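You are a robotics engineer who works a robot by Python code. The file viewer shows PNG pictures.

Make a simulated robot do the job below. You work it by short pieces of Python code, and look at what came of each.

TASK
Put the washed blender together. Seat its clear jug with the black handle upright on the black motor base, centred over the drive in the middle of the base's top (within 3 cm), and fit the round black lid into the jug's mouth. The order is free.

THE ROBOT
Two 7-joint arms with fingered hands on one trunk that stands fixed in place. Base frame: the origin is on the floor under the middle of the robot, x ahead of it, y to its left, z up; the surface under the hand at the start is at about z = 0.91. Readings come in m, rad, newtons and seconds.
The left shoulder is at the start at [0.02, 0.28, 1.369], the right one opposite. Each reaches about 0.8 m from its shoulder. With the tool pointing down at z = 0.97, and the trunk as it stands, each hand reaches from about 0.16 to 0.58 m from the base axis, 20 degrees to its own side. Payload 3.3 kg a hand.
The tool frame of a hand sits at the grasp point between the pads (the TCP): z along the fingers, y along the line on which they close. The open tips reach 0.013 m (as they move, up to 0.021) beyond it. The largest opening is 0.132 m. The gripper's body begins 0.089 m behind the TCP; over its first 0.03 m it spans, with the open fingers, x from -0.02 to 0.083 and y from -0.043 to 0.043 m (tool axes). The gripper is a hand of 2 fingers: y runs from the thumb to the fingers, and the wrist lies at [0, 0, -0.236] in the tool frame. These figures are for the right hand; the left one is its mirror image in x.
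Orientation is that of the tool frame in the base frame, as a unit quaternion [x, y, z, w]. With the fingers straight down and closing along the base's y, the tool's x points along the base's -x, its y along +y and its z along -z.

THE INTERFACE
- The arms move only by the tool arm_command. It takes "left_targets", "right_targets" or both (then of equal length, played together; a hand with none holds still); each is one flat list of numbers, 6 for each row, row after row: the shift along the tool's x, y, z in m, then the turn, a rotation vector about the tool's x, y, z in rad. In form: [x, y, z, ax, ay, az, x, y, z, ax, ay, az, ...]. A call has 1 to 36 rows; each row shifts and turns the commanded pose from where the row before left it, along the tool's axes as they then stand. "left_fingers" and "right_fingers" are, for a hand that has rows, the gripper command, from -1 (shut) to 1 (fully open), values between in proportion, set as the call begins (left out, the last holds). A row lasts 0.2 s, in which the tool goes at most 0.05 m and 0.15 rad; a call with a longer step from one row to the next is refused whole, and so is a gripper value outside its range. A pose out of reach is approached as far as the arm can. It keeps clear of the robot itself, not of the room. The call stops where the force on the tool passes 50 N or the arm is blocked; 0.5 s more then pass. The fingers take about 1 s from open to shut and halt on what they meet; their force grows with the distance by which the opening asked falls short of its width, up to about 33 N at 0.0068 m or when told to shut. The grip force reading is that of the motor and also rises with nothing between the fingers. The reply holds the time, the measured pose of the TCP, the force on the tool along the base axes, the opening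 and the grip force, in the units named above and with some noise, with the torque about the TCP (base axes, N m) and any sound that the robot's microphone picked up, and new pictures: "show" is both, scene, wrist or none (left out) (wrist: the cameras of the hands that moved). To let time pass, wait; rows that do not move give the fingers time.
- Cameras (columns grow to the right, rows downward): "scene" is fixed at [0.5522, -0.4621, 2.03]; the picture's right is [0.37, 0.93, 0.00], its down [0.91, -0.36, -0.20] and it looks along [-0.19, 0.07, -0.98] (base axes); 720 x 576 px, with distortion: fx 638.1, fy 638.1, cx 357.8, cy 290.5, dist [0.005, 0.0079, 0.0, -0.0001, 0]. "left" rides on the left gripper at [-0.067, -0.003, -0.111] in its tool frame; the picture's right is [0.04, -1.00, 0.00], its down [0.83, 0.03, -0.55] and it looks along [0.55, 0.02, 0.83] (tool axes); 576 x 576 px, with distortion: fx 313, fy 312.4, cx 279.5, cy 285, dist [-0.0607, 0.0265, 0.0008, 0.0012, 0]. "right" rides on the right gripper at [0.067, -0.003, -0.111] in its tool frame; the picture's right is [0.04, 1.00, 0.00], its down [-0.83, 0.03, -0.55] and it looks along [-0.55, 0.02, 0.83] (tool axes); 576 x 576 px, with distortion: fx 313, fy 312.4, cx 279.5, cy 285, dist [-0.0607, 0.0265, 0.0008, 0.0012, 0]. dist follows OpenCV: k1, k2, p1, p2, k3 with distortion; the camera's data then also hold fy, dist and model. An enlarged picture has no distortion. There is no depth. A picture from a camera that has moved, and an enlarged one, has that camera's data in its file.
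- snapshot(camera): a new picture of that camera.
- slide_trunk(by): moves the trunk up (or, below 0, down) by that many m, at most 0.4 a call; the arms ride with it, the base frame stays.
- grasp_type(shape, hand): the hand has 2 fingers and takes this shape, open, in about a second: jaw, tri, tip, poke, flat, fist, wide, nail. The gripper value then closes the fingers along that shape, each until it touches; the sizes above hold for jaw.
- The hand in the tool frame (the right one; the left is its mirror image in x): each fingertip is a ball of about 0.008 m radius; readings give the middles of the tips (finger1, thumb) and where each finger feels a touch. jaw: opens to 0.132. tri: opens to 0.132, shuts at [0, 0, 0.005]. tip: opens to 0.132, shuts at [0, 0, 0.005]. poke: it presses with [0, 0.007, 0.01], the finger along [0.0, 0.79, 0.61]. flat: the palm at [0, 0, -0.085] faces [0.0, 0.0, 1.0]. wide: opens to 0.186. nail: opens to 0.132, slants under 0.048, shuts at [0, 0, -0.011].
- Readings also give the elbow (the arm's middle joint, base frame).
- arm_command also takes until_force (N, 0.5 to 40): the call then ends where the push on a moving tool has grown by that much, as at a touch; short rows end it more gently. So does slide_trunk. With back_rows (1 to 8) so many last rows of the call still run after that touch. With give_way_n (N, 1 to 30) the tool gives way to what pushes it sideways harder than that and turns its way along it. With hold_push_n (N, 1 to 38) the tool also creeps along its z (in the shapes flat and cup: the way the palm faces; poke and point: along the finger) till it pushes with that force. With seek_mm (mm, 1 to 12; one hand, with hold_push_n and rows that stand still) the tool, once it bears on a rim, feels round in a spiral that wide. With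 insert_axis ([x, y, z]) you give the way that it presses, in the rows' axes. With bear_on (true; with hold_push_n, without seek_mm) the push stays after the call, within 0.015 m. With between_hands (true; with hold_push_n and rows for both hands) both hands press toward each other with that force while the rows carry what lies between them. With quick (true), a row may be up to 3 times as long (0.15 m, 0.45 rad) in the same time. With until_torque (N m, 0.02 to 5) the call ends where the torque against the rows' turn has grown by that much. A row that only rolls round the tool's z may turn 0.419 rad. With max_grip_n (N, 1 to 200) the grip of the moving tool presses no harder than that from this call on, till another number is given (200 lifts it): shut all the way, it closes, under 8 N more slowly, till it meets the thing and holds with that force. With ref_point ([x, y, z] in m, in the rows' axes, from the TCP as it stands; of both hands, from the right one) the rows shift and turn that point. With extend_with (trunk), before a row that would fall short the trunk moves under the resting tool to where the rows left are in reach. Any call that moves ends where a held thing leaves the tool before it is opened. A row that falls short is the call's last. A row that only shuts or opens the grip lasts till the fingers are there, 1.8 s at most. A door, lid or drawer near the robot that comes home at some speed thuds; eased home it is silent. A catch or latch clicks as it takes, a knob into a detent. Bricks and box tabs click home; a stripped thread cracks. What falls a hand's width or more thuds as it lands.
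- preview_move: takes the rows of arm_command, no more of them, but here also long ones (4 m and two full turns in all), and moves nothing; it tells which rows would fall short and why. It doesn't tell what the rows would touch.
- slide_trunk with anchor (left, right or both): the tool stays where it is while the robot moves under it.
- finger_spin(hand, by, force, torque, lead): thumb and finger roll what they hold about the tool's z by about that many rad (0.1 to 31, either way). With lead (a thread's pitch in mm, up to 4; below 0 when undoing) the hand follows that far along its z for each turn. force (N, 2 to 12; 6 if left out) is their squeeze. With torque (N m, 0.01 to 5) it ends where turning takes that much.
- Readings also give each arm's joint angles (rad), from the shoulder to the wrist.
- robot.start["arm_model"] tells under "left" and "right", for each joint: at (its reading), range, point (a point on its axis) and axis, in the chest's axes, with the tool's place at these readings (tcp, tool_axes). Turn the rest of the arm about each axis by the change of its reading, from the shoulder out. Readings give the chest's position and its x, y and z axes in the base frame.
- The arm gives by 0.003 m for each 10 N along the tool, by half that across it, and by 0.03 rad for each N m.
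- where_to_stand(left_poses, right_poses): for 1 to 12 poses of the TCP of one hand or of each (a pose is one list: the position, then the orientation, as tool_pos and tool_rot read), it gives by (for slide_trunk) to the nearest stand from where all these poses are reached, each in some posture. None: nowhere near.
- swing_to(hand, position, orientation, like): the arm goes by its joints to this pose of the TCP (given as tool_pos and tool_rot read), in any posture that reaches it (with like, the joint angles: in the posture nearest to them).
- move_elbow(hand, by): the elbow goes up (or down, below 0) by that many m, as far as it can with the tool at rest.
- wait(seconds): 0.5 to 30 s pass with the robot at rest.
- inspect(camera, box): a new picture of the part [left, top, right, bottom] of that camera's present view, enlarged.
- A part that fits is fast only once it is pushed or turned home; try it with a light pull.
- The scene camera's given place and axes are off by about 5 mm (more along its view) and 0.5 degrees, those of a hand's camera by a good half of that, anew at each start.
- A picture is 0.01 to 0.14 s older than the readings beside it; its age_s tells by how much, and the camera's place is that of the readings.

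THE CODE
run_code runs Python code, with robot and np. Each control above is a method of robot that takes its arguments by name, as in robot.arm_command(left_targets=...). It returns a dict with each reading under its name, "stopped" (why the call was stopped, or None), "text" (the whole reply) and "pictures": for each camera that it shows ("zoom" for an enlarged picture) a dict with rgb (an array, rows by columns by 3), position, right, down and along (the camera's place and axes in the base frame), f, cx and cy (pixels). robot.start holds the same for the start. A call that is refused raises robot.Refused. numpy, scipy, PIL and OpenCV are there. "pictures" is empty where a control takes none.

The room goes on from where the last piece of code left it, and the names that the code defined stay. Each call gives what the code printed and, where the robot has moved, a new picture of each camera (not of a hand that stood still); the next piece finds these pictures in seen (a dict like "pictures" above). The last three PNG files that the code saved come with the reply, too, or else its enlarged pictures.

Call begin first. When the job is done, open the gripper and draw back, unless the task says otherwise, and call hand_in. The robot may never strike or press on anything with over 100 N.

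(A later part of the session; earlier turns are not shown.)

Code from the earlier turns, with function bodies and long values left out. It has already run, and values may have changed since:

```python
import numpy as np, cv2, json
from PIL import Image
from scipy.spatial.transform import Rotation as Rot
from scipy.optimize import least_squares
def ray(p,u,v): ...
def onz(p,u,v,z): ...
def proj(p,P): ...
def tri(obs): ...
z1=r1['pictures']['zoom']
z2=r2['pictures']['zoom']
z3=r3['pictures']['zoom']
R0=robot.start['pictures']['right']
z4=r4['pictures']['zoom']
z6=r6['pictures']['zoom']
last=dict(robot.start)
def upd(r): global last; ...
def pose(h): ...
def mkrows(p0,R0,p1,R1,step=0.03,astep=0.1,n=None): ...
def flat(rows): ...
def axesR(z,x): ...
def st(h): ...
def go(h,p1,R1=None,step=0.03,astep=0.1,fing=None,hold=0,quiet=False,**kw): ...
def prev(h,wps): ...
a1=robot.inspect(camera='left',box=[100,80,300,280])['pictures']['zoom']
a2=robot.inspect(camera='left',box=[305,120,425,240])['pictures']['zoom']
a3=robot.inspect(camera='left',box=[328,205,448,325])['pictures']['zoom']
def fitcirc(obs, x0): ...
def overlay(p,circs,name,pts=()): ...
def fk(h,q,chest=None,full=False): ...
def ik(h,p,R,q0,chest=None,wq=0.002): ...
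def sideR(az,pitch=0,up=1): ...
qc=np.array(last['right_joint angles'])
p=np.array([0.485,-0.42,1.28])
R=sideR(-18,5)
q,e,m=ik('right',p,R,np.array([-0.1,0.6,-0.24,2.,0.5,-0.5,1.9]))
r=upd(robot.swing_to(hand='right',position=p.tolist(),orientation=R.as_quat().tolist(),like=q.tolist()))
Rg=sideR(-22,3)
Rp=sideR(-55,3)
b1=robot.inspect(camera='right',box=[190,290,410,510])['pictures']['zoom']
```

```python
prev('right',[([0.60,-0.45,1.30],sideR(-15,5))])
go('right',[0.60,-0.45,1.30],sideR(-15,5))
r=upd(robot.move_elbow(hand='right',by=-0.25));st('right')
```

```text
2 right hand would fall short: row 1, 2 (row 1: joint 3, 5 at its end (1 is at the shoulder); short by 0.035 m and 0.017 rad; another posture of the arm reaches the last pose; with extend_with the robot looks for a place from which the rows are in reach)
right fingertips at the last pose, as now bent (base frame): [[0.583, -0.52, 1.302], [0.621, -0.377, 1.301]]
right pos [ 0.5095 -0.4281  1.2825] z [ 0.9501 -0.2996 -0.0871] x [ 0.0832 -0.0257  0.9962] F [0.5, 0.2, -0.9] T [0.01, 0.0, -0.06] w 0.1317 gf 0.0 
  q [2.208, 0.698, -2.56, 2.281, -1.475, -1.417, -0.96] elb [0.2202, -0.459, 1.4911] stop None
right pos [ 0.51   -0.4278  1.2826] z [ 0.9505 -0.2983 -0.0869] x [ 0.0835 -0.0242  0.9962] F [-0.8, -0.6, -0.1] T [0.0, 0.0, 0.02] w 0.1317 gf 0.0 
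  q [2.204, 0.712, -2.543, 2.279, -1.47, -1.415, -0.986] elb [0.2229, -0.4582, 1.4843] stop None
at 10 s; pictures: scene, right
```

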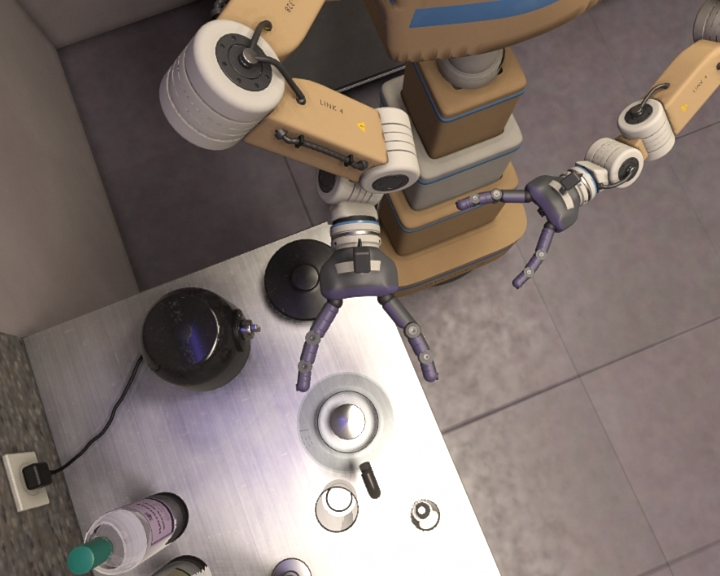

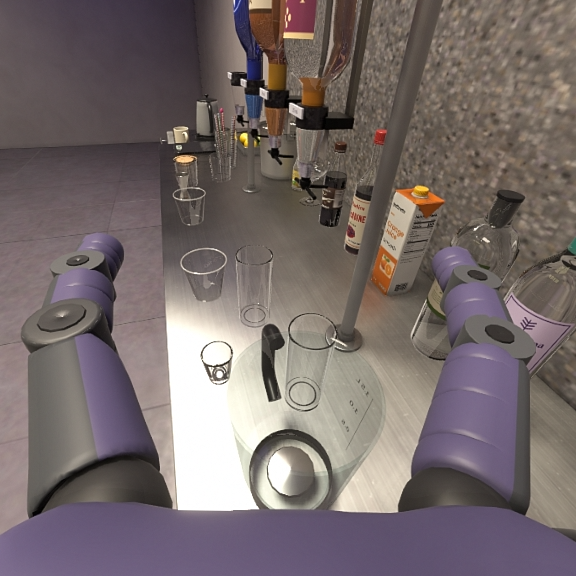

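```python
qc=np.array(last['right_joint angles'])
for p,az in[([0.58,-0.42,1.28],-12),([0.56,-0.35,1.28],-5)]:
    q,e,m=ik('right',np.array(p),sideR(az,5),np.array([0.3,0.5,-0.4,2.,0.6,-0.7,1.75]))
    print(q,e,m)
    for s in np.linspace(0,1,9):
        P,A,pts=fk('right',qc+(q-qc)*s,full=True)
        print(round(s,2),P,A[:,2],'elb',pts[3],'wr',pts[5])
```

```text
[ 0.3658  0.3531  0.0992  2.0116 -0.0693 -0.9331  1.9152] 4.297854694478067e-05 0.5016512514003884
0.0 [ 0.5069 -0.4254  1.2846] [ 0.95   -0.301  -0.0834] elb [ 0.2214 -0.4576  1.4872] wr [ 0.2824 -0.3541  1.3043]
0.12 [ 0.5262 -0.3173  1.2412] [ 0.9719 -0.1337 -0.1939] elb [ 0.2512 -0.4418  1.4491] wr [ 0.2964 -0.2856  1.2871]
0.25 [ 0.5255 -0.2099  1.2189] [ 0.9587  0.0498 -0.2802] elb [ 0.2712 -0.4273  1.4044] wr [ 0.2988 -0.2216  1.2852]
0.38 [ 0.5169 -0.1201  1.2275] [ 0.9237  0.2263 -0.3093] elb [ 0.2801 -0.4147  1.3553] wr [ 0.2985 -0.1735  1.3006]
0.5 [ 0.5163 -0.0673  1.2642] [ 0.8951  0.357  -0.2674] elb [ 0.2773 -0.4044  1.304 ] wr [ 0.3047 -0.1516  1.3275]
0.62 [ 0.5346 -0.0685  1.3118] [ 0.9008  0.398  -0.1742] elb [ 0.2623 -0.3965  1.2529] wr [ 0.3216 -0.1626  1.3531]
0.75 [ 0.5683 -0.1327  1.3434] [ 0.9456  0.3157 -0.0797] elb [ 0.2349 -0.3907  1.2042] wr [ 0.3448 -0.2074  1.3623]
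0.88 [ 0.5952 -0.2561  1.3349] [ 0.9938  0.1036 -0.0413] elb [ 0.1953 -0.3864  1.1607] wr [ 0.3603 -0.2807  1.3447]
1.0 [ 0.58 -0.42  1.28] [ 0.9744 -0.2071 -0.0872] elb [ 0.1441 -0.3829  1.1255] wr [ 0.3496 -0.3711  1.3006]
[ 0.3154  0.2988  0.0328  2.1526 -0.1122 -0.9878  1.9343] 1.0639753617269078e-05 0.36070824499282805
0.0 [ 0.5069 -0.4254  1.2846] [ 0.95   -0.301  -0.0834] elb [ 0.2214 -0.4576  1.4872] wr [ 0.2824 -0.3541  1.3043]
0.12 [ 0.5214 -0.3125  1.2353] [ 0.9718 -0.1164 -0.2053] elb [ 0.2527 -0.4402  1.4479] wr [ 0.2917 -0.2849  1.2838]
0.25 [ 0.5129 -0.2002  1.2074] [ 0.9507  0.0835 -0.2988] elb [ 0.2736 -0.4239  1.4011] wr [ 0.2882 -0.2198  1.2781]
0.38 [ 0.4946 -0.1047  1.2118] [ 0.9033  0.2741 -0.3303] elb [ 0.2824 -0.4094  1.3495] wr [ 0.2811 -0.1694  1.29  ]
0.5 [ 0.4843 -0.0444  1.2469] [ 0.862   0.4178 -0.2871] elb [ 0.2785 -0.3969  1.2957] wr [ 0.2806 -0.1431  1.3148]
0.62 [ 0.4956 -0.0356  1.2957] [ 0.8605  0.473  -0.1894] elb [ 0.2615 -0.3867  1.2424] wr [ 0.2922 -0.1474  1.3406]
0.75 [ 0.5277 -0.0872  1.3314] [ 0.909   0.4075 -0.0885] elb [ 0.2313 -0.3785  1.1923] wr [ 0.3129 -0.1836  1.3524]
0.88 [ 0.5607 -0.1972  1.329 ] [ 0.9762  0.2127 -0.0438] elb [ 0.1883 -0.3719  1.1485] wr [ 0.33   -0.2476  1.3394]
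1.0 [ 0.56 -0.35  1.28] [ 0.9924 -0.0868 -0.0871] elb [ 0.1335 -0.3662  1.1142] wr [ 0.3254 -0.3296  1.3006]
at 10 s; pictures: none, as the robot has not moved
```

```python
pL,RLc=pose('left')
r=prev('left',[([0.33,-0.04,1.03],RLc)])
if 'fall short' not in r['text']: go('left',[0.33,-0.04,1.03])
qc=np.array(last['right_joint angles'])
qT,e,m=ik('right',np.array([0.58,-0.42,1.28]),sideR(-12,5),np.array([0.3,0.5,-0.4,2.,0.6,-0.7,1.75]))
for s in (0.25,0.5,0.75,1.0):
    q=qc+(qT-qc)*s;P,A=fk('right',q)
    try:
        upd(robot.swing_to(hand='right',position=P.tolist(),orientation=Rot.from_matrix(A).as_quat().tolist(),like=q.tolist()))
    except robot.Refused as ex:
        print(s,ex);break
    print(q);st('right')
    if np.abs(np.array(last['right_joint angles'])-q).max()>0.8:break
```

```text
3 every row is in reach
left fingertips at the last pose, as now bent (base frame): [[0.403, -0.029, 1.031], [0.257, -0.059, 1.031]]
left pos [ 0.3301 -0.0372  1.0299] z [ 0.1951 -0.9808 -0.002 ] x [-0.0002  0.002  -1.    ] F [-1.0, 0.7, -0.5] T [-0.01, -0.02, 0.01] w 0.1319 gf 0.1 
  q [0.572, 0.55, -1.463, 1.581, 0.075, 0.424, 2.225] elb [0.1675, 0.4149, 1.1476] stop None
[ 1.7458  0.6241 -1.8889  2.2116 -1.121  -1.2935 -0.2473]
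right pos [ 0.5286 -0.2124  1.2136] z [ 0.9588  0.041  -0.2812] x [ 0.056  -0.9974  0.0455] F [-1.0, -0.4, -0.2] T [0.0, 0.0, 0.02] w 0.1317 gf 0.0 
  q [1.679, 0.641, -1.808, 2.21, -1.154, -1.316, -0.283] elb [0.2697, -0.4353, 1.3905] stop None
[ 1.2856  0.5412 -1.2297  2.1443 -0.7711 -1.1729  0.4825]
right pos [ 0.5185 -0.0687  1.2582] z [ 0.8963  0.3471 -0.276 ] x [-0.283  -0.0315 -0.9586] F [0.4, 0.0, -0.3] T [-0.01, -0.03, 0.03] w 0.1317 gf 0.0 
  q [1.267, 0.518, -1.185, 2.147, -0.838, -1.189, 0.51] elb [0.2781, -0.3998, 1.2988] stop None
[ 0.8254  0.4583 -0.5706  2.0769 -0.4211 -1.0524  1.2122]
right pos [ 0.5718 -0.1362  1.3337] z [ 0.9472  0.308  -0.0896] x [-0.2946  0.9458  0.1369] F [0.2, 1.5, -0.6] T [0.04, -0.07, -0.02] w 0.1317 gf 0.1 
  q [1.382, 0.752, -1.344, 2.087, -0.201, -1.012, 1.71] elb [0.2461, -0.4603, 1.331] stop None
[ 0.3652  0.3754  0.0886  2.0096 -0.0712 -0.9318  1.9419]
right pos [ 0.5799 -0.4191  1.2816] z [ 0.9747 -0.2063 -0.0865] x [ 0.085  -0.016   0.9963] F [-0.4, -0.1, -0.1] T [-0.02, -0.03, -0.04] w 0.1317 gf 0.1 
  q [0.958, 1.175, -1.143, 2.028, 0.29, -0.99, 2.782] elb [0.1375, -0.5401, 1.3009] stop None
at 19 s; pictures: scene, right, left
```

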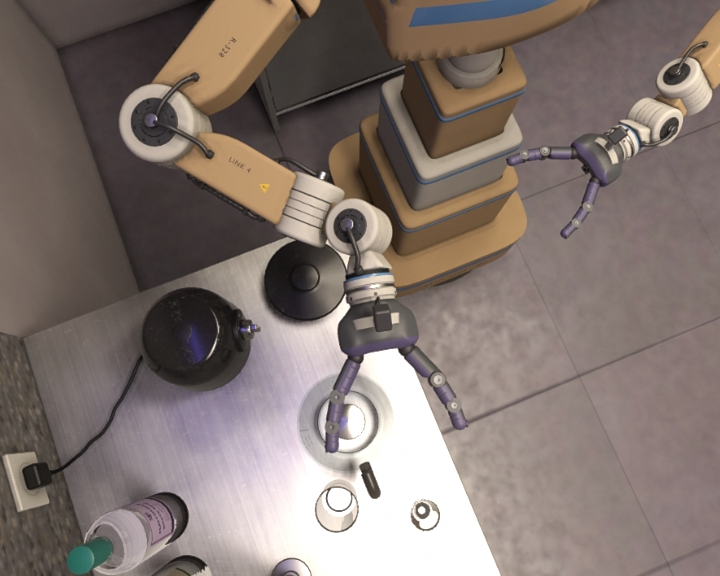

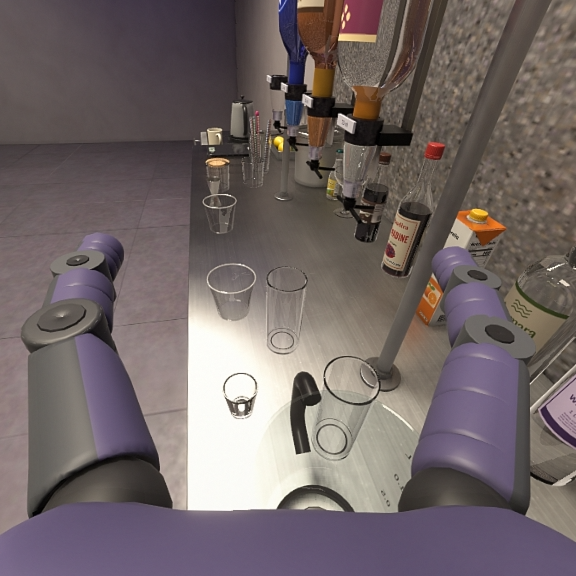

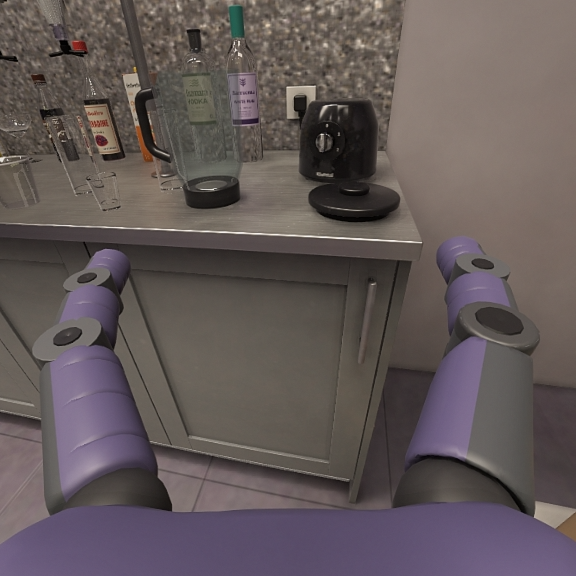

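```python
L2=seen['left'];R2p=seen['right']
r=upd(robot.move_elbow(hand='right',by=-0.12));st('right')
prev('right',[([0.43,-0.425,1.19],Rg),([0.43,-0.425,1.07],Rg),([0.552,-0.475,1.07],Rg),([0.552,-0.475,1.26],Rg),([0.33,-0.665,1.26],Rp),([0.33,-0.665,1.22],Rp)])
c1=robot.inspect(camera='left',box=[300,145,410,255])['pictures']['zoom']
c2=robot.inspect(camera='left',box=[115,55,275,215])['pictures']['zoom']
c3=robot.inspect(camera='left',box=[285,85,395,195])['pictures']['zoom']
```

```text
right pos [ 0.5786 -0.4181  1.2823] z [ 0.9741 -0.2077 -0.0891] x [ 0.0879 -0.0149  0.996 ] F [-0.1, 0.6, 0.3] T [0.0, 0.02, -0.01] w 0.1317 gf 0.1 
  q [0.415, 0.782, -0.274, 2.033, 0.093, -0.963, 2.323] elb [0.1304, -0.4817, 1.1869] stop None
18 every row is in reach
right fingertips at the last pose, as now bent (base frame): [[0.274, -0.713, 1.218], [0.395, -0.628, 1.218]]
at 20 s; pictures: scene, 034_zoom.png, 035_zoom.png, 036_zoom.png
```

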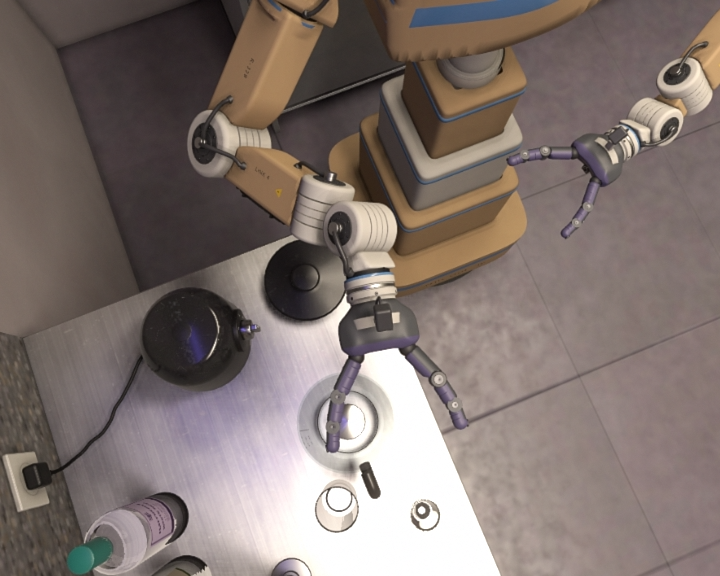

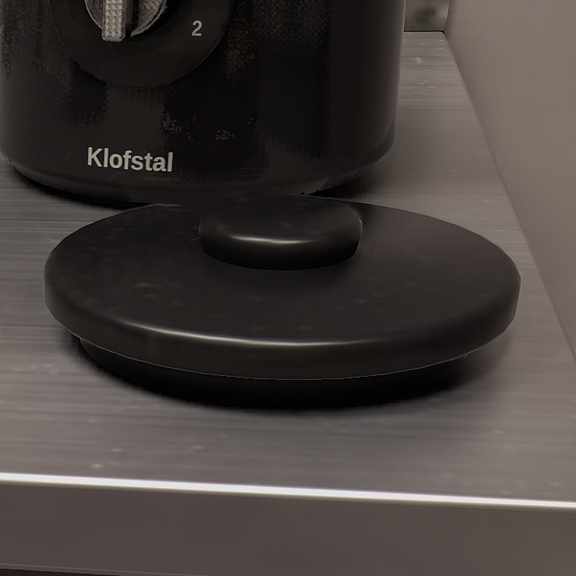

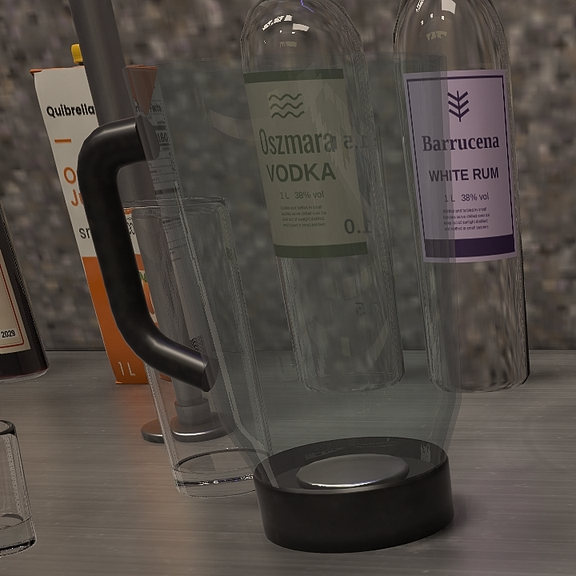

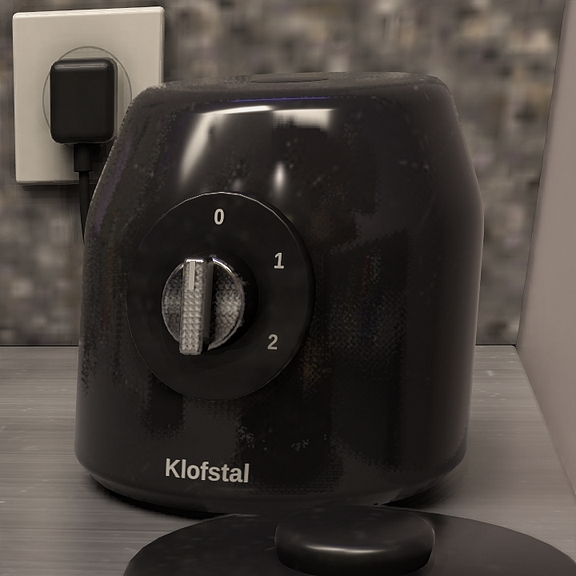

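```python
r=go('right',[0.43,-0.426,1.19],Rg)
upd(robot.grasp_type(shape='wide',hand='right'));print(last['right_fingertips'],last['right_gripper_width'])
r=go('right',[0.43,-0.426,1.07],Rg,step=0.02)
r=prev('left',[([0.39,-0.14,1.13],RLc)])
if 'fall short' not in r['text']: go('left',[0.39,-0.14,1.13])
```

```text
right pos [ 0.4307 -0.4279  1.1898] z [ 0.9265 -0.373  -0.0496] x [ 0.0448 -0.0216  0.9988] F [-0.1, -0.3, -0.1] T [0.02, 0.03, -0.01] w 0.1317 gf 0.0 
  q [-0.18, 0.565, -0.374, 2.389, 1.03, -0.632, 1.485] elb [0.0004, -0.4241, 1.1165] stop None
[[0.0001, 0.1022, -0.0115], [0.0001, -0.0996, -0.0133]] 0.1835
right pos [ 0.4307 -0.4261  1.0676] z [ 0.9282 -0.3689 -0.0485] x [ 0.0431 -0.0227  0.9988] F [0.4, 0.2, 0.9] T [-0.02, -0.02, 0.01] w 0.186 gf 0.0 
  q [-0.26, 0.543, -0.483, 1.963, 0.958, -0.26, 1.855] elb [-0.0229, -0.4203, 1.117] stop None
3 every row is in reach
left fingertips at the last pose, as now bent (base frame): [[0.462, -0.133, 1.131], [0.316, -0.162, 1.131]]
left pos [ 0.389  -0.1443  1.1305] z [ 0.1951 -0.9808 -0.002 ] x [-0.0002  0.002  -1.    ] F [0.1, -0.5, 0.5] T [0.03, -0.02, 0.01] w 0.1319 gf 0.0 
  q [0.801, 0.276, -1.375, 1.543, -0.059, 0.161, 2.395] elb [0.2298, 0.3338, 1.1721] stop None
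at 27 s; pictures: scene, right, left
```

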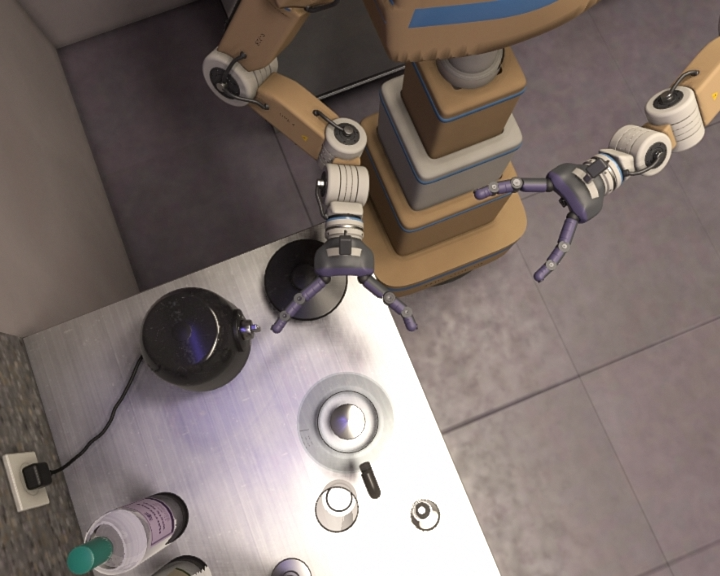

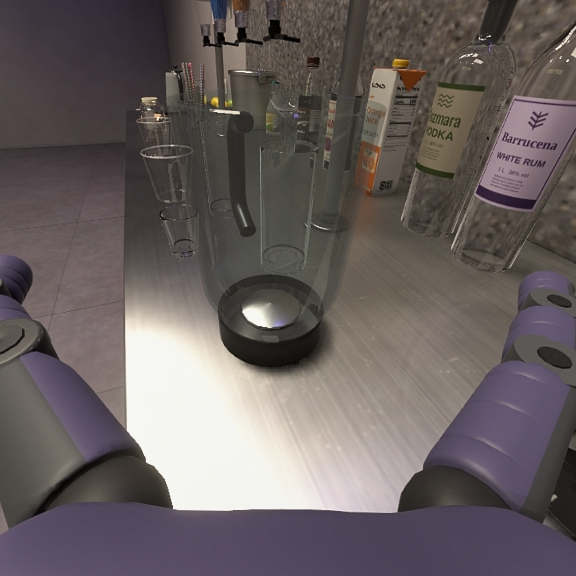

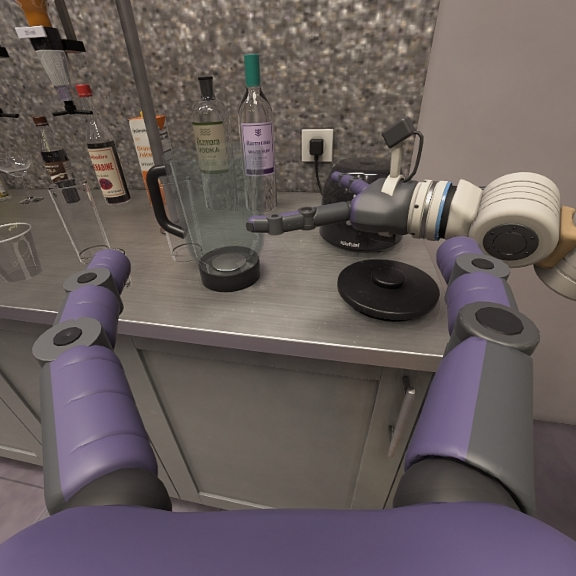

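```python
R3p=seen['right'];L3=seen['left'];S3=seen['scene']
d1=robot.inspect(camera='right',box=[200,240,340,380])['pictures']['zoom']
Image.fromarray(d1['rgb']).save('d1.png')
overlay(R3p,[[.547,-.473,1.1175,.07],[.547,-.473,.9414,.0515],[.547,-.473,.91,.0515],[.547,-.473,1.07,.066]],'o1.png')
print('blade',tri([(z3,314,124),(b1,260,404)]))
Image.fromarray(cv2.resize(S3['rgb'][200:480,220:480],None,fx=3,fy=3,interpolation=cv2.INTER_CUBIC)).save('s.png')
```

```text
blade (array([ 0.5602, -0.4749,  0.9209]), [array([ 0.4, -0.1]), array([ 0.6, -0.3])])
at 27 s; pictures: d1.png, o1.png, s.png
```

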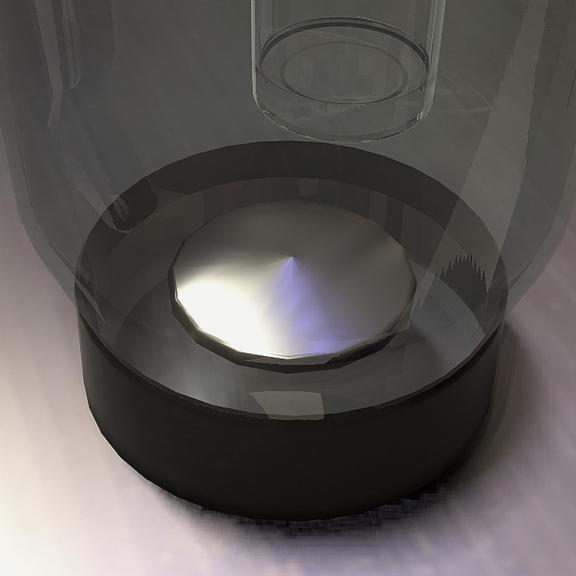

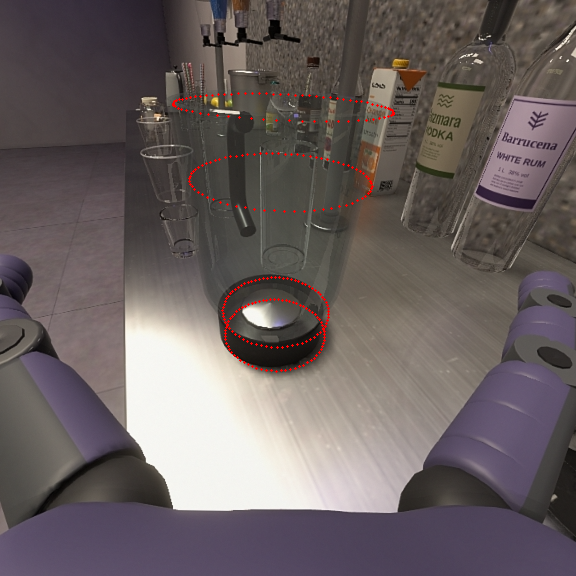

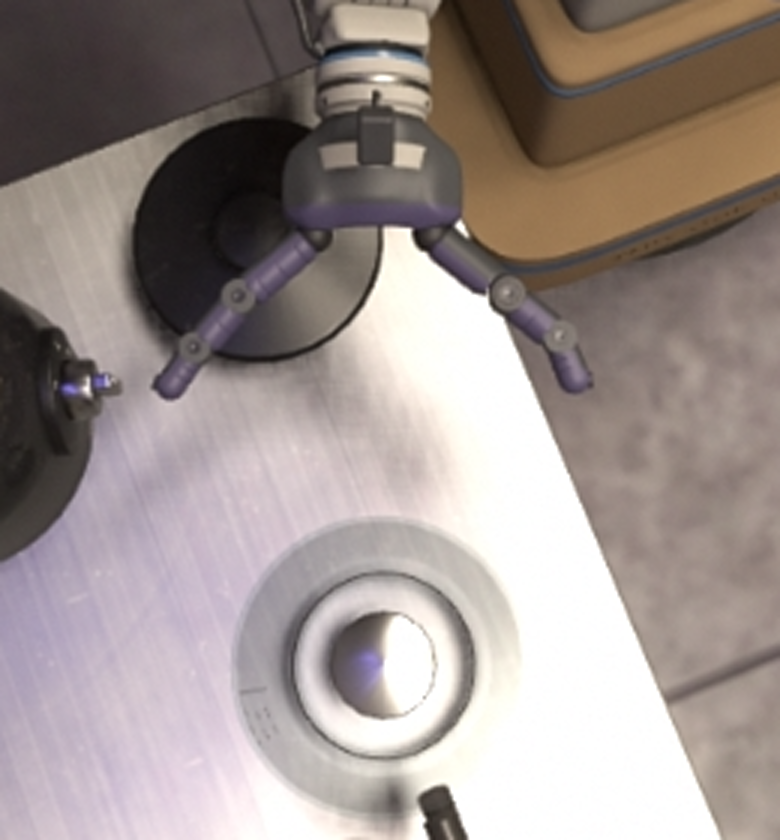

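```python
cal={'s':np.zeros(6),'r':np.zeros(6),'l':np.zeros(6)}
def cor(p,c,cal_=None):
    x=(cal if cal_ is None else cal_)[c];M=np.stack([p['right'],p['down'],p['along']],1)
    u,s_,vt=np.linalg.svd(M);M=u@vt
    M2=M@Rot.from_rotvec(x[:3]).as_matrix();q=dict(p)
    q['position']=np.array(p['position'])+M@x[3:];q['right'],q['down'],q['along']=M2.T;return q
PT={'blade':([(z1,'s',326,207),(z3,'r',314,124),(b1,'r',260,404),(d1,'r',292,258),(a1,'l',344,456)],[.55,-.473,.94]),
'drive':([(z2,'s',176,321),(a2,'l',294,72),(c3,'l',288,77)],[.328,-.662,1.063]),
'knob':([(z2,'s',533,165),(z4,'r',272,337),(a3,'l',293,212),(c1,'l',281,216)],[.29,-.453,.946]),
'corner':([(z6,'l',173,499),(R0,'r',327,21),(L2,'l',422,243)],[.2,-.333,.91]),
}
CI={'collar':([(z1,'s',[(237,208),(413,208),(325,117),(325,298)]),(z3,'r',[(243,115),(386,122),(314,176),(310,63)]),(a1,'l',[(248,475),(435,450),(345,418),(345,498)]),(b1,'r',[(157,420),(364,420),(258,311),(258,526)]),(d1,'r',[(75,280),(508,285),(292,140),(292,421)]),(c2,'l',[(254,474),(448,458),(350,438),(350,491)])],[.547,-.473,.941,.0515]),
'rim':([(z1,'s',[(177,208),(465,208),(321,63),(321,356)]),(b1,'r',[(93,215),(488,215),(230,56),(290,386)]),(a1,'l',[(445,93),(400,85),(288,110),(122,112)])],[.547,-.473,1.118,.07]),
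'lid':([(z2,'s',[(415,175),(657,172),(536,291),(545,55)]),(z4,'r',[(69,295),(485,340),(260,71),(300,551)]),(a3,'l',[(26,262)]),(c1,'l',[(44,280),(521,285)])],[.29,-.452,.929,.0747])}
# fingertips of right hand seen by scene and left cameras
pR,RR=pose('right');tipsW=[pR+RR.apply(t) for t in last['right_fingertips']]
print(tipsW,proj(S3,np.array(tipsW)),proj(L3,np.array(tipsW)))
KN=[(S3,'s',220+170/3,200+385/3,tipsW[0]),(S3,'s',220+574/3,200+379/3,tipsW[1])]
def cres(p,x,pts):
    t=np.linspace(0,2*np.pi,721)
    uv=proj(p,np.stack([x[0]+x[3]*np.cos(t),x[1]+x[3]*np.sin(t),x[2]+0*t],1));o=[]
    d=np.linalg.norm(np.array(p['position'])-x[:3])
    for q in pts:
        i=np.argmin(np.linalg.norm(uv[:-1]-q,axis=1));tn=uv[i+1]-uv[i];n=np.array([-tn[1],tn[0]])/np.linalg.norm(tn)
        o.append((np.array(q)-uv[i])@n*d/p['f'])
    return o
def BA():
    x0=np.r_[np.zeros(18),np.concatenate([v[1] for v in PT.values()]),np.concatenate([v[1] for v in CI.values()])]
    def res(x):
        c={'s':x[:6],'r':x[6:12],'l':x[12:18]};o=[];i=18
        for k,(ob,_) in PT.items():
            X=x[i:i+3];i+=3
            for p,cn,u,v in ob:
                d=np.linalg.norm(X-p['position']);o+=list((proj(cor(p,cn,c),X)[0]-[u,v])*d/p['f']/0.0012)
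        for k,(ob,_) in CI.items():
            X=x[i:i+4];i+=4
            for p,cn,pts in ob:o+=list(np.array(cres(cor(p,cn,c),X,pts))/0.0015)
        for p,cn,u,v,X in KN:
            d=np.linalg.norm(X-p['position']);o+=list((proj(cor(p,cn,c),X)[0]-[u,v])*d/p['f']/0.0015)
        o+=list(x[:3]/0.007)+list(x[3:6]/0.005)
        for j in(6,12):o+=list(x[j:j+3]/0.005)+list(x[j+3:j+6]/0.003)
        return np.array(o)
    s=least_squares(res,x0,x_scale=0.01,max_nfev=25);x=s.x
    cal.update({'s':x[:6],'r':x[6:12],'l':x[12:18]});i=18;out={}
    for k in PT:out[k]=x[i:i+3];i+=3
    for k in CI:out[k]=x[i:i+4];i+=4
    print('rms',np.sqrt(np.mean(s.fun**2)),np.abs(s.fun).max(),cal);print(out);return out
G=BA()
```

```text
[array([ 0.3813, -0.5169,  1.0687]), array([ 0.4552, -0.3256,  1.0702])] [[282.4691 328.3785]
 [417.5313 326.6098]] [[335.9114 178.903 ]
 [254.6716 226.4121]]
rms 0.4909802496877197 1.7003827691130058 {'s': array([-0.0017,  0.0056,  0.0002,  0.0028, -0.001 ,  0.0016]), 'r': array([-0.0042,  0.0004, -0.0006, -0.0001,  0.0017,  0.005 ]), 'l': array([-0.0007,  0.0011, -0.0004, -0.0016,  0.0009,  0.0012])}
{'blade': array([ 0.5502, -0.4697,  0.9424]), 'drive': array([ 0.3307, -0.6537,  1.0619]), 'knob': array([ 0.2945, -0.4481,  0.9482]), 'corner': array([ 0.203 , -0.3322,  0.9085]), 'collar': array([ 0.5497, -0.4694,  0.9423,  0.051 ]), 'rim': array([ 0.5492, -0.47  ,  1.1168,  0.0698]), 'lid': array([ 0.2949, -0.4478,  0.9304,  0.0736])}
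at 27 s; pictures: none, as the robot has not moved
```

```python
J=np.array([0.5496,-0.4696,1.058]);Rg=sideR(-22,1);zg=Rg.as_matrix()[:,2]
go('right',J-zg*0.09,Rg,step=0.015)
go('right',J-zg*0.0,Rg,step=0.01,until_force=3)
print(last['text'])
e1=robot.inspect(camera='scene',box=[270,310,440,480])['pictures']['zoom']
```

```text
right pos [ 0.4661 -0.4379  1.0599] z [ 0.9263 -0.3761 -0.023 ] x [ 0.0214 -0.0085  0.9997] F [-0.2, 0.2, -0.2] T [0.01, -0.01, -0.01] w 0.186 gf 0.1 
  q [-0.15, 0.517, -0.466, 1.803, 0.894, -0.23, 1.923] elb [0.0017, -0.4139, 1.1075] stop None
right pos [ 0.5495 -0.4687  1.0571] z [ 0.9259 -0.3774 -0.0144] x [ 0.0133 -0.0055  0.9999] F [0.1, 0.4, 1.1] T [0.0, 0.05, 0.02] w 0.186 gf 0.0 
  q [0.115, 0.492, -0.429, 1.468, 0.705, -0.204, 2.07] elb [0.0763, -0.4092, 1.1114] stop None
clock: 32.2
left_tool_pos: [0.389, -0.1439, 1.1304]
left_tool_rot: [0.449, 0.548, -0.447, 0.546]
left_force: [-1.0, 0.3, 0.5]
left_ft_torque: [0.04, -0.01, -0.01]
left_gripper_width: 0.1319
left_grip_force: 0.0
left_shape: jaw
left_fingertips: [[-0.0004, 0.0737, 0.0053], [0.0007, -0.0747, 0.0049]]
left_joint angles: [0.799, 0.278, -1.375, 1.545, -0.058, 0.161, 2.391]
left_elbow: [0.2292, 0.3331, 1.171]
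right_tool_pos: [0.5495, -0.4687, 1.0571]
right_tool_rot: [0.699, -0.137, 0.689, 0.135]
right_force: [0.1, 0.4, 1.1]
right_ft_torque: [0.0, 0.05, 0.02]
right_gripper_width: 0.186
right_grip_force: 0.0
right_shape: wide
right_fingertips: [[0.0, 0.1029, -0.0133], [0.0005, -0.1022, -0.0148]]
right_joint angles: [0.115, 0.492, -0.429, 1.468, 0.705, -0.204, 2.07]
right_elbow: [0.0763, -0.4092, 1.1114]
right joints allow a turn about the tool's z of: [1.745, -5.76]
trunk travel left (down, up): [-0.65, 0.111]
chest position: [0.0056, -0.0018, 1.3695]
chest axes: [[1.0, 0.0, -0.005], [0.0, 1.0, 0.0011], [0.005, -0.0011, 1.0]]
at 32 s; pictures: scene, right, left, 047_zoom.png
```

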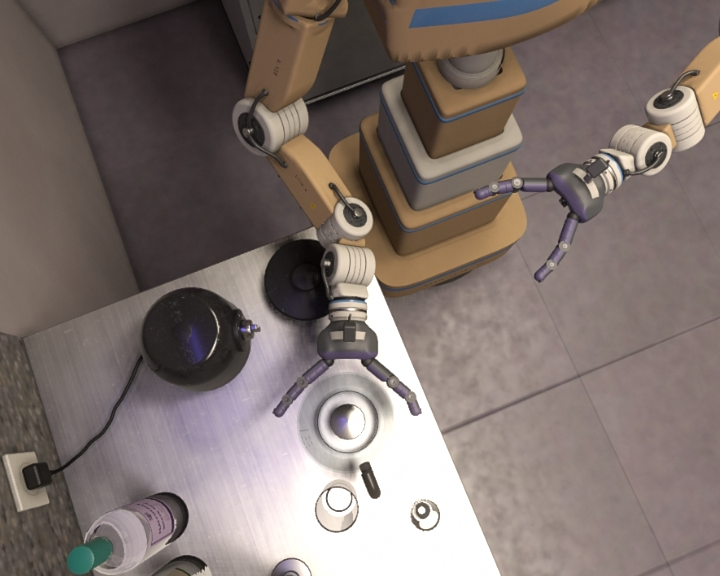

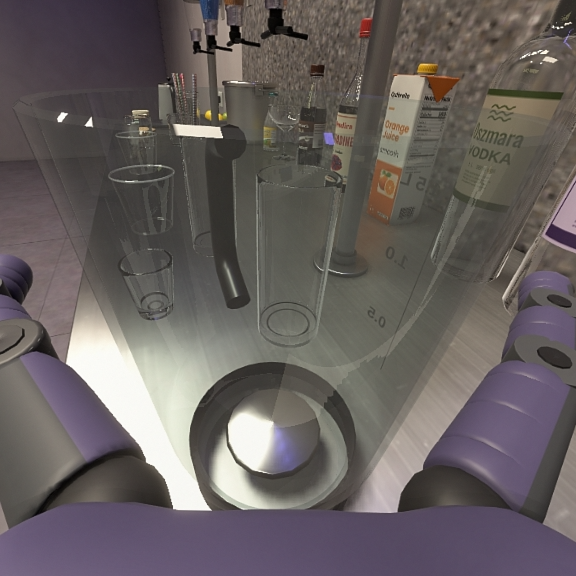

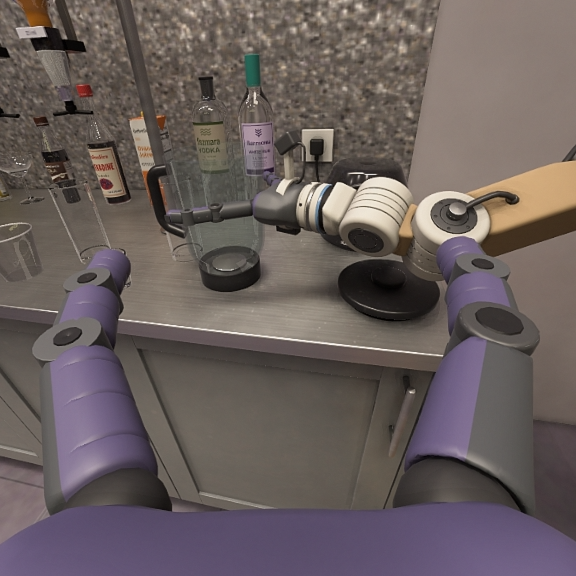

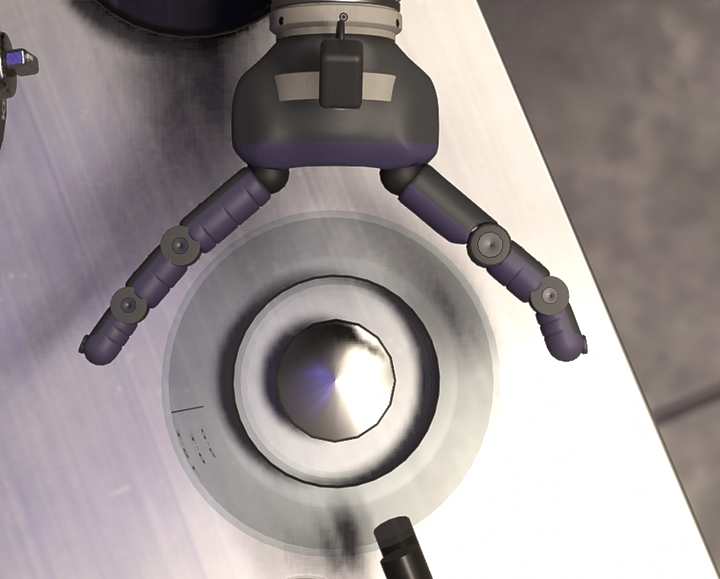

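```python
R4p=seen['right']
go('right',J+zg*0.004,Rg,step=0.004)
r=upd(robot.arm_command(right_targets=[0]*6*8,right_fingers=-1,max_grip_n=6))
print(r['text'])
e2=robot.inspect(camera='scene',box=[270,310,440,480])['pictures']['zoom']
```

```text
right pos [ 0.5537 -0.4713  1.0578] z [ 0.9275 -0.3735 -0.0142] x [ 0.0136 -0.0041  0.9999] F [0.0, -0.2, -0.3] T [-0.04, 0.03, 0.01] w 0.186 gf 0.0 
  q [0.127, 0.494, -0.426, 1.456, 0.693, -0.206, 2.075] elb [0.0798, -0.4077, 1.1122] stop None
clock: 37.0
left_tool_pos: [0.389, -0.1439, 1.1303]
left_tool_rot: [0.448, 0.547, -0.448, 0.547]
left_force: [0.0, 0.4, 0.2]
left_mean force: [-0.09, -0.04, -0.01]
left_ft_torque: [0.0, -0.03, 0.0]
left_gripper_width: 0.1319
left_grip_force: 0.1
left_shape: jaw
left_fingertips: [[-0.0004, 0.0737, 0.0053], [0.0007, -0.0747, 0.0049]]
left_joint angles: [0.799, 0.279, -1.375, 1.545, -0.058, 0.161, 2.391]
left_elbow: [0.2275, 0.3352, 1.1714]
right_tool_pos: [0.5533, -0.4718, 1.0577]
right_tool_rot: [0.699, -0.136, 0.689, 0.136]
right_force: [-0.9, -2.3, 0.4]
right_mean force: [-0.31, -0.43, 0.1]
right_ft_torque: [-0.06, 0.02, 0.01]
right_gripper_width: 0.1286
right_grip_force: 6.2
right_shape: wide
right_fingertips: [[0.0, 0.0717, 0.0047], [0.0003, -0.0761, 0.0013]]
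right_touch: [[0.0005, 0.0624, -0.0199], [0.0002, -0.0589, -0.0326]]
right_joint angles: [0.127, 0.494, -0.426, 1.456, 0.695, -0.206, 2.073]
right_elbow: [0.0798, -0.4077, 1.1122]
right joints allow a turn about the tool's z of: [1.745, -5.76]
trunk travel left (down, up): [-0.65, 0.111]
chest position: [0.0054, -0.0023, 1.3695]
chest axes: [[1.0, 0.0, -0.0049], [0.0, 1.0, 0.0015], [0.0049, -0.0015, 1.0]]
at 37 s; pictures: scene, right, 051_zoom.png
```

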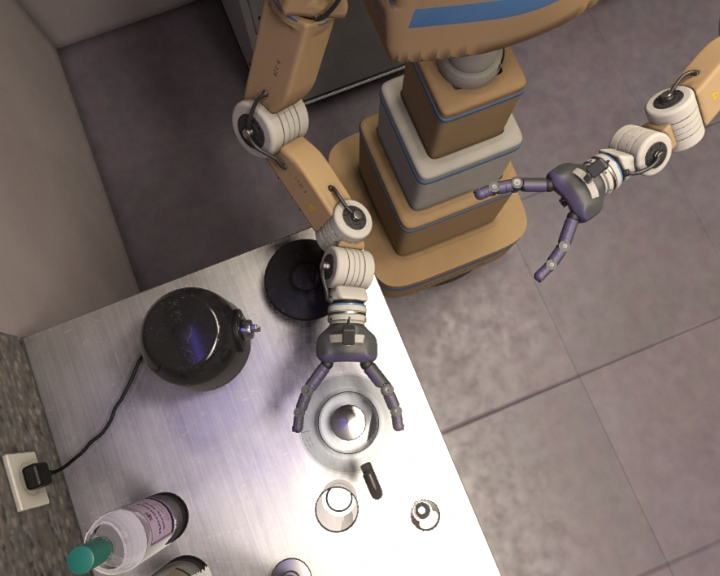

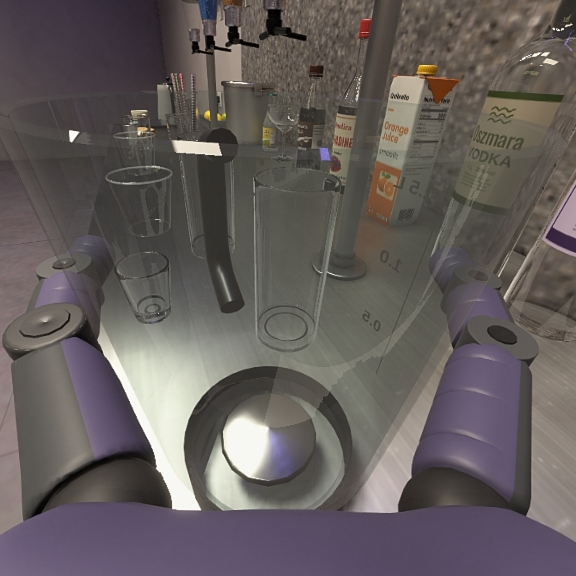

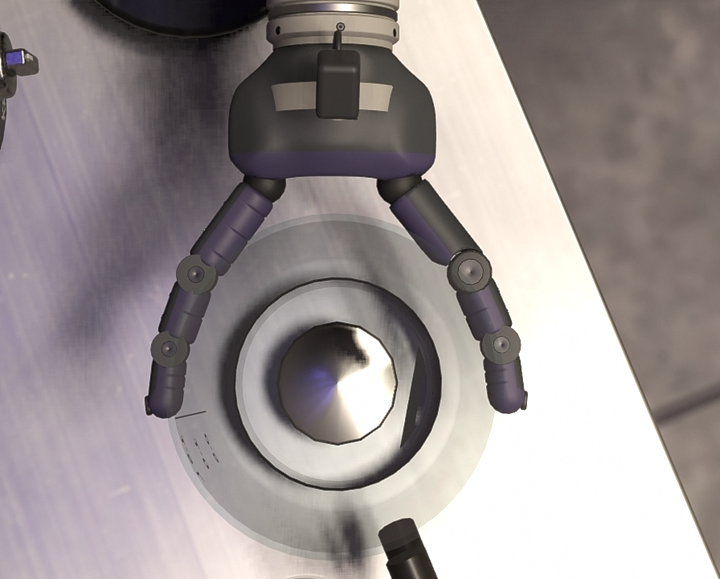

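```python
def tch(h='right'):
    print('w',last[h+'_gripper_width'],'gf',last[h+'_grip_force'],'tips',last[h+'_fingertips'],'touch',last.get(h+'_touch'),'F',last.get(h+'_mean force'),last[h+'_force'],'T',last[h+'_ft_torque'],last['stopped'])
for g in (14,24,33):
    last.pop('right_touch',None)
    r=upd(robot.arm_command(right_targets=[0]*6*5,right_fingers=-1,max_grip_n=g));tch()
e3=robot.inspect(camera='scene',box=[270,310,440,480])['pictures']['zoom']
```

```text
w 0.1288 gf 14.0 tips [[0.0002, 0.07, 0.0059], [0.0006, -0.0769, 0.0028]] touch [[0.0001, 0.0619, -0.0191], [-0.0003, -0.06, -0.0313]] F [-1.33, -1.5, 0.27] [-1.7, -2.0, 1.1] T [-0.06, 0.02, -0.02] None
w 0.1269 gf 24.1 tips [[0.0004, 0.0686, 0.0056], [0.0, -0.0748, 0.0034]] touch [[0.0001, 0.0621, -0.0192], [-0.0002, -0.0689, -0.0128]] F [-1.32, -2.05, 0.28] [-1.7, -2.4, -0.3] T [-0.07, 0.03, -0.04] None
w 0.1268 gf 32.7 tips [[0.0001, 0.0674, 0.0061], [0.0, -0.0748, 0.0034]] touch [[0.0002, 0.062, -0.0177], [0.0, -0.0682, -0.0132]] F [-1.07, -2.08, 0.55] [-1.0, -2.0, 0.8] T [-0.05, 0.02, -0.02] None
at 40 s; pictures: scene, 056_zoom.png
```

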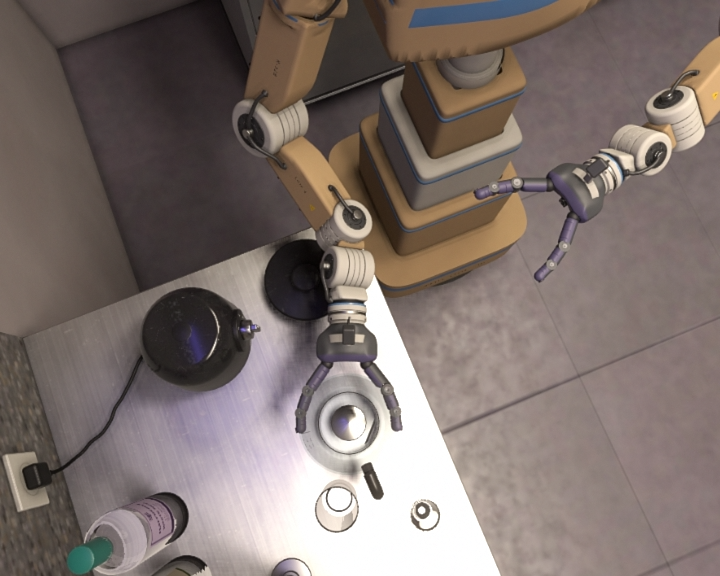

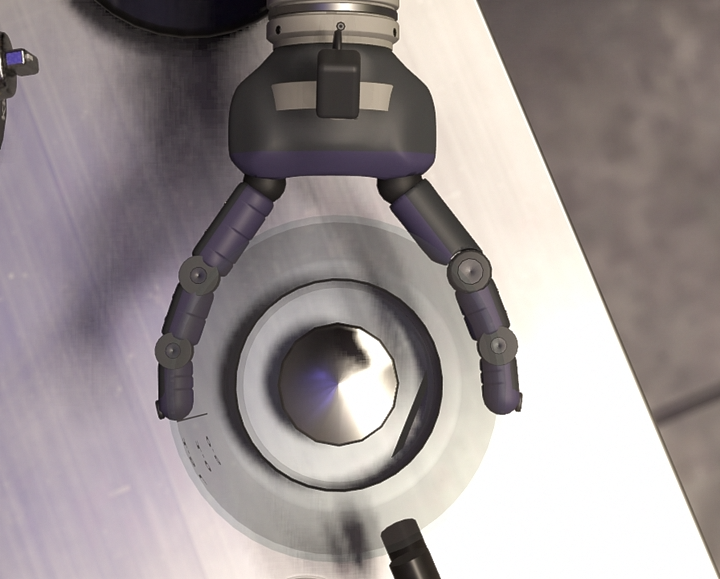

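```python
Rb=robot.snapshot(camera='right')['pictures']['right']
pg,Rgm=pose('right')
go('right',pg+[0,0,0.018],Rg,step=0.003,hold=4);tch()
upd(robot.wait(seconds=1.5));tch()
Ra=robot.snapshot(camera='right')['pictures']['right']
Image.fromarray(np.hstack([Rb['rgb'],Ra['rgb']])).save('cmp.png')
f1=robot.inspect(camera='left',box=[130,140,300,310])['pictures']['zoom'];Image.fromarray(f1['rgb']).save('f1.png')
```

```text
right pos [ 0.5536 -0.472   1.0761] z [ 0.9296 -0.3681 -0.0194] x [ 0.0167 -0.0104  0.9998] F [-1.0, 0.2, -6.2] T [-0.03, 0.11, 0.01] w 0.1268 gf 33.4 
  q [0.126, 0.548, -0.449, 1.539, 0.703, -0.283, 2.082] elb [0.0756, -0.424, 1.1189] stop None
w 0.1268 gf 33.4 tips [[0.0001, 0.0674, 0.0061], [0.0, -0.0748, 0.0034]] touch [[-0.0003, 0.0615, -0.0179], [-0.0004, -0.069, -0.0126]] F [0.44, 0.14, -7.38] [-1.0, 0.2, -6.2] T [-0.03, 0.11, 0.01] None
w 0.1268 gf 33.0 tips [[-0.0005, 0.067, 0.0053], [0.0, -0.0748, 0.0034]] touch [[-0.0007, 0.0622, -0.0173], [-0.0001, -0.0692, -0.0128]] F [-0.1, 0.16, -7.32] [0.5, 0.0, -7.5] T [-0.03, 0.11, -0.01] None
at 44 s; pictures: scene, right, left, cmp.png, f1.png
```

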